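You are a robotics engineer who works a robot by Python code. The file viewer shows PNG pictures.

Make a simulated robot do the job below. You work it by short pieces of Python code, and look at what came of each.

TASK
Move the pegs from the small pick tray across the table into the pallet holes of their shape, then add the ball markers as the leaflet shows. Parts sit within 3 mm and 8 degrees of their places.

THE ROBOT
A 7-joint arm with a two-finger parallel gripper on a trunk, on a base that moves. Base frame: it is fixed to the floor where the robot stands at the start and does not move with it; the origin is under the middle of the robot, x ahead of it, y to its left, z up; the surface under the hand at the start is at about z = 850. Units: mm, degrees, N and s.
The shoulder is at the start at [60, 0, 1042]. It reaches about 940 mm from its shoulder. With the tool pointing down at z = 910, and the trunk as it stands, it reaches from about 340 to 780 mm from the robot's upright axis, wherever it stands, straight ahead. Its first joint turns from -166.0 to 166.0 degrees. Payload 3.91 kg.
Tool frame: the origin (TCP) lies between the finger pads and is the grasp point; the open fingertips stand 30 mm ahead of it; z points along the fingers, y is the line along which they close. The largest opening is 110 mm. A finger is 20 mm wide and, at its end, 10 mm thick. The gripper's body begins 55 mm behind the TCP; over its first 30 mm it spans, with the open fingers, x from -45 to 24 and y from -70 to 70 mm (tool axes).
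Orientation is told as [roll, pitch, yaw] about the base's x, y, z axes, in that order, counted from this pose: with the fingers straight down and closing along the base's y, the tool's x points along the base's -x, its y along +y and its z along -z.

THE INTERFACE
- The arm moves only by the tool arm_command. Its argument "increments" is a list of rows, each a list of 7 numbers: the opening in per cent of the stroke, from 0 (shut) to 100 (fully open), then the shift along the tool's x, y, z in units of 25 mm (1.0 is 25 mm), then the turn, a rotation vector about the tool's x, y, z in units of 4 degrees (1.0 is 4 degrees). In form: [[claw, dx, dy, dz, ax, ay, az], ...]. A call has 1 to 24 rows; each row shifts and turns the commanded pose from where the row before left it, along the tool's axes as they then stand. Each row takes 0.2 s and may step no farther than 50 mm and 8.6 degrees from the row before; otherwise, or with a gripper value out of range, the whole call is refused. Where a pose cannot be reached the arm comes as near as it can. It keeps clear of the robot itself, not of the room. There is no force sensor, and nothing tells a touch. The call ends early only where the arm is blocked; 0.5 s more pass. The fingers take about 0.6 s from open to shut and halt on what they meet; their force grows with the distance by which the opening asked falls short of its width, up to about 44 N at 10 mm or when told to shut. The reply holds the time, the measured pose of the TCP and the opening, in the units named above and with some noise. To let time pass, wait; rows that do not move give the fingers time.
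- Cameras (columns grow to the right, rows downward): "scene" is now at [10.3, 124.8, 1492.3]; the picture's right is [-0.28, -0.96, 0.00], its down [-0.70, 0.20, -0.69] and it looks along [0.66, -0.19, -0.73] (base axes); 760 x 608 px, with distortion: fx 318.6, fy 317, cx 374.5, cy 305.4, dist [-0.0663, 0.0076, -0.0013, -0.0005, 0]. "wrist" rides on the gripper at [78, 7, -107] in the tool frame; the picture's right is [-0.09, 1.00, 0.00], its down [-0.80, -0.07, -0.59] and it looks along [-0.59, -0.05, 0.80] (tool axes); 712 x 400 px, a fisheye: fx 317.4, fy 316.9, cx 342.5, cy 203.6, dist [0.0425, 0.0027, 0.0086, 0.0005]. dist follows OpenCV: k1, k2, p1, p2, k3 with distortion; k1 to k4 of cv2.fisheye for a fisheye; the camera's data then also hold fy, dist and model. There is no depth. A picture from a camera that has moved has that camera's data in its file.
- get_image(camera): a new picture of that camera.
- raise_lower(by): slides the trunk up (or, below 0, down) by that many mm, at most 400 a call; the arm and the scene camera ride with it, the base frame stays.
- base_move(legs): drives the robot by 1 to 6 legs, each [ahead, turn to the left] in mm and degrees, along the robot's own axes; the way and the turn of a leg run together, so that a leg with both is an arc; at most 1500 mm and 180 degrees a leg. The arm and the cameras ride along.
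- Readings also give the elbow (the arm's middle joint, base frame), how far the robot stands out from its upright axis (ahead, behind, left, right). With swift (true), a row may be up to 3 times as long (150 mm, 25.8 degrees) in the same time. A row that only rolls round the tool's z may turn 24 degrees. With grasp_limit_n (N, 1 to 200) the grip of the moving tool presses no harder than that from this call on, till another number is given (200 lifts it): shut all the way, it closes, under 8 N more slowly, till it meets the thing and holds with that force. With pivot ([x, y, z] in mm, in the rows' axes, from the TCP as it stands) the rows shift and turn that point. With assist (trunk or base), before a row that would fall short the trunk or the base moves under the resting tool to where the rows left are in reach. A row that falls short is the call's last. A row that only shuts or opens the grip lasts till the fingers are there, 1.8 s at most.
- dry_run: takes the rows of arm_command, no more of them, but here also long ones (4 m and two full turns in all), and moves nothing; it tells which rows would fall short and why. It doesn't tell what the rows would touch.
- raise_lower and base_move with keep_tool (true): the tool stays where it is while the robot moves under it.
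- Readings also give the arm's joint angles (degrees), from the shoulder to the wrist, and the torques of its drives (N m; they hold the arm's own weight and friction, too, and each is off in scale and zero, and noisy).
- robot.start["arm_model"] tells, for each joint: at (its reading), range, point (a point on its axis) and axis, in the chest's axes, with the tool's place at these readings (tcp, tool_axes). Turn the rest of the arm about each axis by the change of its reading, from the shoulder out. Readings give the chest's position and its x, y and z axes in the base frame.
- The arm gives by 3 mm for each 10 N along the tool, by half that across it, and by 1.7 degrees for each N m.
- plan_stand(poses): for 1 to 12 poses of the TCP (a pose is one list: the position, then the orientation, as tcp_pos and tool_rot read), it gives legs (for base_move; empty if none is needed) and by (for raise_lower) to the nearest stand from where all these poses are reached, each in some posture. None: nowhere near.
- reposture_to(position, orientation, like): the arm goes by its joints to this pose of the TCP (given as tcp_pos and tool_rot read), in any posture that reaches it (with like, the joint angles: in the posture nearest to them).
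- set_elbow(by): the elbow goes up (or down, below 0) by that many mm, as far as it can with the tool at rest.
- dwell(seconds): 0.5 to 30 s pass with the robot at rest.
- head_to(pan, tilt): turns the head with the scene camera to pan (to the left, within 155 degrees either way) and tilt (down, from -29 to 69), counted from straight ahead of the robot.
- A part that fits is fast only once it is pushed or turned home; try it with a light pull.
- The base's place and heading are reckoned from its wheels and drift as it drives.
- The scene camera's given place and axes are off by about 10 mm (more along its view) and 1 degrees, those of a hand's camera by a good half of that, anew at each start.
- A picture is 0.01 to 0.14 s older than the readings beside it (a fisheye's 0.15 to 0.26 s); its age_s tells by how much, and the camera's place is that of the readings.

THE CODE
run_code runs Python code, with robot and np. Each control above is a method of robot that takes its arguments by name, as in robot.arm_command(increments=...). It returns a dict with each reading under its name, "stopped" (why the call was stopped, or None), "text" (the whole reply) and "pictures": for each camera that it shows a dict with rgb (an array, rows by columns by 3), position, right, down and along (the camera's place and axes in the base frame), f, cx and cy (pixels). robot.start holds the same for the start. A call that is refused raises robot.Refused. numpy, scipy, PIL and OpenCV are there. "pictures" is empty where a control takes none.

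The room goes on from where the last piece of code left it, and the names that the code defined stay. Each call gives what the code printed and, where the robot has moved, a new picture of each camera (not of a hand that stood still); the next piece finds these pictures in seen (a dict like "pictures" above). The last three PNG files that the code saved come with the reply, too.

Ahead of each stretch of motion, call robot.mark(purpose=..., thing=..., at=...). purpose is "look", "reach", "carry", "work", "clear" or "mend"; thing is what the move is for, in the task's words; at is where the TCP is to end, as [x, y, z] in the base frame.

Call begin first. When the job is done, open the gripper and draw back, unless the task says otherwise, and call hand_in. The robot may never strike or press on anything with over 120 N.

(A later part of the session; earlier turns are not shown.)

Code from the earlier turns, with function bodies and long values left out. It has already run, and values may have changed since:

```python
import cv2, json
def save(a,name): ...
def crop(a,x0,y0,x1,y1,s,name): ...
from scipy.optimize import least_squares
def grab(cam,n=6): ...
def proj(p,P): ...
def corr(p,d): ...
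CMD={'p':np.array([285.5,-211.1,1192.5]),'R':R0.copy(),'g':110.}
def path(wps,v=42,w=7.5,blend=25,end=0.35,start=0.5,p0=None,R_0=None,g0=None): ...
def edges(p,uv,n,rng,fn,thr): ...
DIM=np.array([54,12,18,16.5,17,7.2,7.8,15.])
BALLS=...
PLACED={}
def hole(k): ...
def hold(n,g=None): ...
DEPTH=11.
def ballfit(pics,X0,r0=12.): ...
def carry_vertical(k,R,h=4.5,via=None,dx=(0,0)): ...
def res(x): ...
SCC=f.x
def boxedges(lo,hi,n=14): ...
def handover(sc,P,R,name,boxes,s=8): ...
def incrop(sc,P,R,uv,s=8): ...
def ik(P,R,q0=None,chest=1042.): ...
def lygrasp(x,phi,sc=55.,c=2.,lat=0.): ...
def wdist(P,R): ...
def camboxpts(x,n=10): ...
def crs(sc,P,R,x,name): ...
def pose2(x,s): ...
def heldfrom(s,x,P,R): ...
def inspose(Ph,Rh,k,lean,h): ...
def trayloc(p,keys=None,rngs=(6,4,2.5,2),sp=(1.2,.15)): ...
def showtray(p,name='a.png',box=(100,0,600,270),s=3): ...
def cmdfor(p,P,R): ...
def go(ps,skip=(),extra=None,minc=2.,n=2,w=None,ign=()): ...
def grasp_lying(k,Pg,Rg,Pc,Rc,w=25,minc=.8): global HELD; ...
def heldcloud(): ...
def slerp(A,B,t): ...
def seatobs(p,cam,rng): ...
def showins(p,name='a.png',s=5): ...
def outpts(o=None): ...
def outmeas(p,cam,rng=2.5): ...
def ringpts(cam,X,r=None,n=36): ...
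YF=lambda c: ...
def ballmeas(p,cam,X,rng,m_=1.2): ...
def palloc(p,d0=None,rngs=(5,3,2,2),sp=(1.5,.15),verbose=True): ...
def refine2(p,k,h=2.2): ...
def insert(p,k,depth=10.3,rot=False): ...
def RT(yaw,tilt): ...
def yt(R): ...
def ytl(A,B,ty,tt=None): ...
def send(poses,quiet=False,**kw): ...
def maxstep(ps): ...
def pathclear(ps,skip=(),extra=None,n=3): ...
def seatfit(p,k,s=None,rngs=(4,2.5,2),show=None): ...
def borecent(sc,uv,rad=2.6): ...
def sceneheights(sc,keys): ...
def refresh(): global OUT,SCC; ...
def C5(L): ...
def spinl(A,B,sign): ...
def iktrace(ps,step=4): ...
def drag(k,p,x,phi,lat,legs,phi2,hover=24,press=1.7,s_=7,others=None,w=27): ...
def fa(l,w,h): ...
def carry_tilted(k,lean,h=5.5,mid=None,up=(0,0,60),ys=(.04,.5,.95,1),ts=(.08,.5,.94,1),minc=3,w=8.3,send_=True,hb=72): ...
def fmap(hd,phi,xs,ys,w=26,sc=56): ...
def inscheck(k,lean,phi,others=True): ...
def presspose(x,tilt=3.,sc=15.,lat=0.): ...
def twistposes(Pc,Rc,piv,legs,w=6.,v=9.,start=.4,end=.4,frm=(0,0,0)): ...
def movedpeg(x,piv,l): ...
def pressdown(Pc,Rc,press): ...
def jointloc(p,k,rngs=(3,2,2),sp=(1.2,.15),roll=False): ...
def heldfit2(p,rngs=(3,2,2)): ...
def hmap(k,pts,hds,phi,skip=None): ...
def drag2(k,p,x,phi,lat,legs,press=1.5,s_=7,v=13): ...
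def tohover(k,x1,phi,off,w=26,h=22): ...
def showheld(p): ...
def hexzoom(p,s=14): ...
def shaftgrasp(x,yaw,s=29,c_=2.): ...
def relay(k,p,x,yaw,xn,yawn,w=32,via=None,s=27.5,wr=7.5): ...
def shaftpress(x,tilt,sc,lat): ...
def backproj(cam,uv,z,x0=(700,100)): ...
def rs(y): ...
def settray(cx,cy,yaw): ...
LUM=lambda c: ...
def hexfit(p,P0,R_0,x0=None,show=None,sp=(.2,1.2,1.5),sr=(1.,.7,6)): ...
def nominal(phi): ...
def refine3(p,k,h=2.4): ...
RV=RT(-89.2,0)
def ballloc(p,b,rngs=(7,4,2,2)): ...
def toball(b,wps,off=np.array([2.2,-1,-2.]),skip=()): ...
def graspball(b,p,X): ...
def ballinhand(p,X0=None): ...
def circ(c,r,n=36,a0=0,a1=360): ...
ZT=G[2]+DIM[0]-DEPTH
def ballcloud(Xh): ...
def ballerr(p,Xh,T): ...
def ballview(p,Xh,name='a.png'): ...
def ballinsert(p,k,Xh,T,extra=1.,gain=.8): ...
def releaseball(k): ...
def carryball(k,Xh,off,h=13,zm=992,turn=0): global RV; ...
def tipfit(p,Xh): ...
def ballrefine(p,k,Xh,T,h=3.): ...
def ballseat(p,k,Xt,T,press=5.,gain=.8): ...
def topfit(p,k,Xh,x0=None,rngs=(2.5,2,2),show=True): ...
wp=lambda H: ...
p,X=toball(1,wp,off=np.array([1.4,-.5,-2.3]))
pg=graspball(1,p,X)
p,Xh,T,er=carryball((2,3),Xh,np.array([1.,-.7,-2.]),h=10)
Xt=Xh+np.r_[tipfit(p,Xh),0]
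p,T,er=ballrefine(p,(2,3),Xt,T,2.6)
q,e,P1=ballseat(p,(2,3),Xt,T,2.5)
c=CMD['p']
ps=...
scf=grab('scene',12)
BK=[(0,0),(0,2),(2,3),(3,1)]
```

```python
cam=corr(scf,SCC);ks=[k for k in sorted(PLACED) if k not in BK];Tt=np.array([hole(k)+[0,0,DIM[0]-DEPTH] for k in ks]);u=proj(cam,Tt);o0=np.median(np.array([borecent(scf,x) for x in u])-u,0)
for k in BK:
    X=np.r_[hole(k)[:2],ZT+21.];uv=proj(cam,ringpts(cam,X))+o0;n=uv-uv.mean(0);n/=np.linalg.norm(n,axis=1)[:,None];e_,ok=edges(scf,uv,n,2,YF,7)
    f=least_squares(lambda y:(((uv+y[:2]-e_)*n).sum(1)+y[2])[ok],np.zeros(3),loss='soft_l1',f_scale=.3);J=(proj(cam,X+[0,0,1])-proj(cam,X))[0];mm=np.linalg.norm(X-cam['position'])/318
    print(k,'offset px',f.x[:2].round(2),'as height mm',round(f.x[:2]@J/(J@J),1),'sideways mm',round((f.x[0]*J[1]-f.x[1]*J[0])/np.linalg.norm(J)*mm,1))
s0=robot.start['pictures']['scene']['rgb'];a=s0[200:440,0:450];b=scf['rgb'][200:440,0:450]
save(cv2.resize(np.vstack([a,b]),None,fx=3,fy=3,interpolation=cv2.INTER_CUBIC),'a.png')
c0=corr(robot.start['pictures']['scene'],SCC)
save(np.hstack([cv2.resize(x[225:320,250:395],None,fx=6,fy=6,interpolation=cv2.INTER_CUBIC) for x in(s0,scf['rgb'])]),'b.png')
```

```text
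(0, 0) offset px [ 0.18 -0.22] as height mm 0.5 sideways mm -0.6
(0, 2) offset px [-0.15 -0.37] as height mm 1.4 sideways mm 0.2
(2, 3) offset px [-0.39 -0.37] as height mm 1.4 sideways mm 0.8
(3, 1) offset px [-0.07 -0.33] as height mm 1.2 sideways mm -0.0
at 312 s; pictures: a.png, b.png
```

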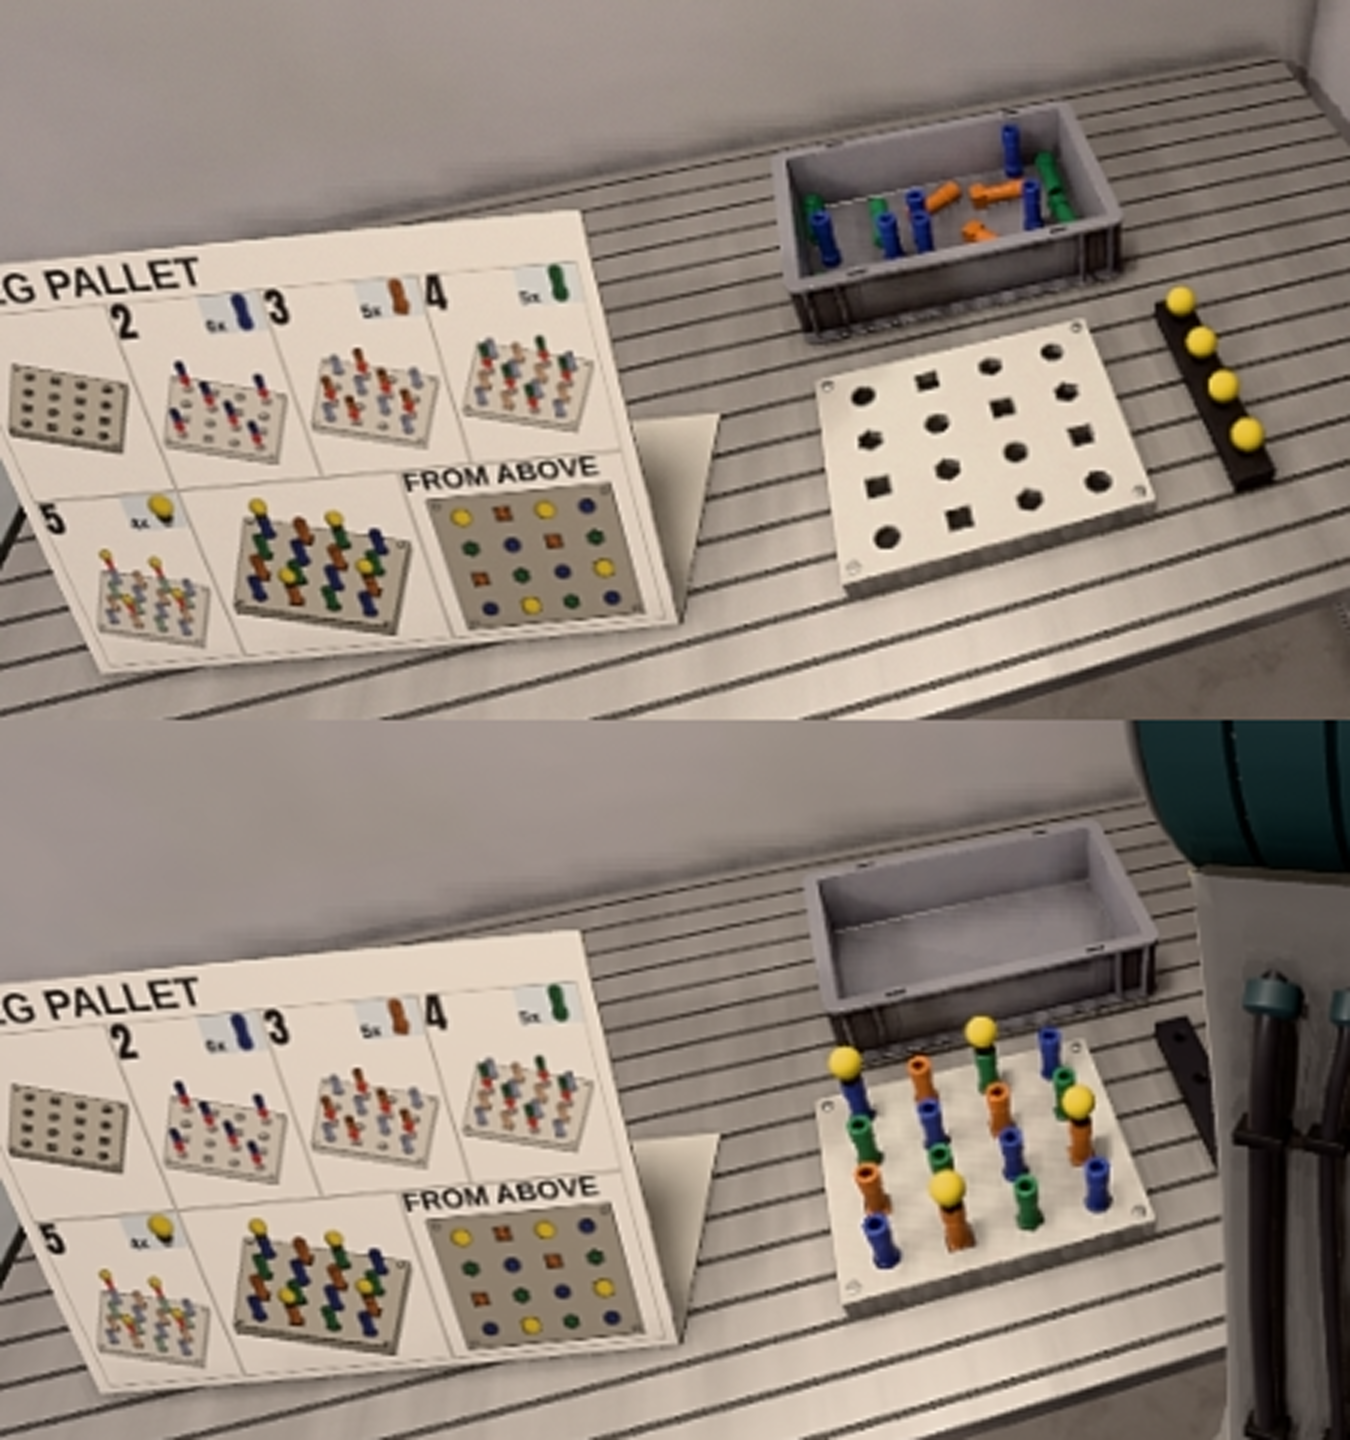

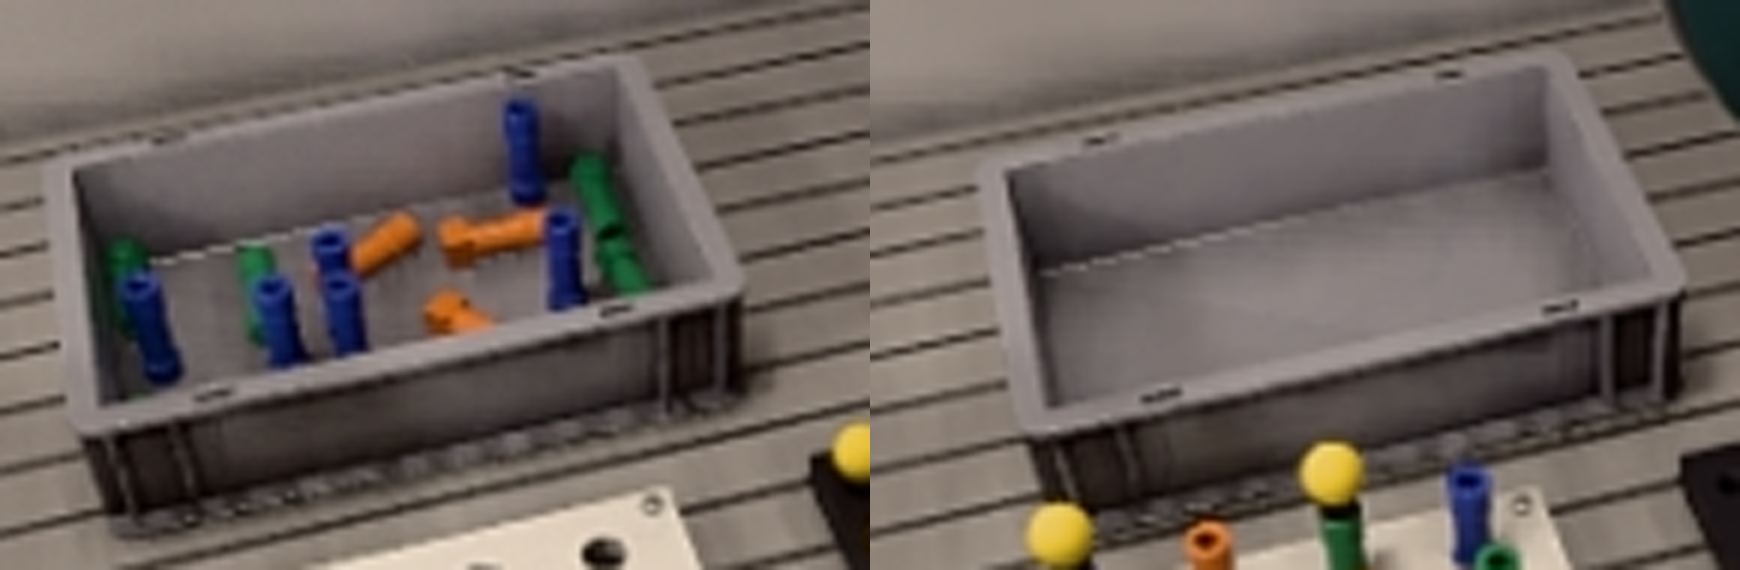

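```python
for u0,u1 in[((170,137),(230,140)),((520,73),(580,76)),((213,396),(291,396)),((617,311),(690,306))]:
    a=backproj(c0,(np.array(u0)+.5)/6-.5+[250,225],921.2);b=backproj(cam,(np.array(u1)+.5)/6-.5+[250,225],921.2);print((b-a).round(1),np.linalg.norm(b-a).round(1))
```

```text
[-11.6 -28.2] 30.5
[-11.7 -28.6] 30.9
[ -9.9 -32. ] 33.5
[ -6.3 -31.8] 32.5
at 312 s; pictures: none, as the robot has not moved
```

Request:
hand_in()

```text
Handed in.
```

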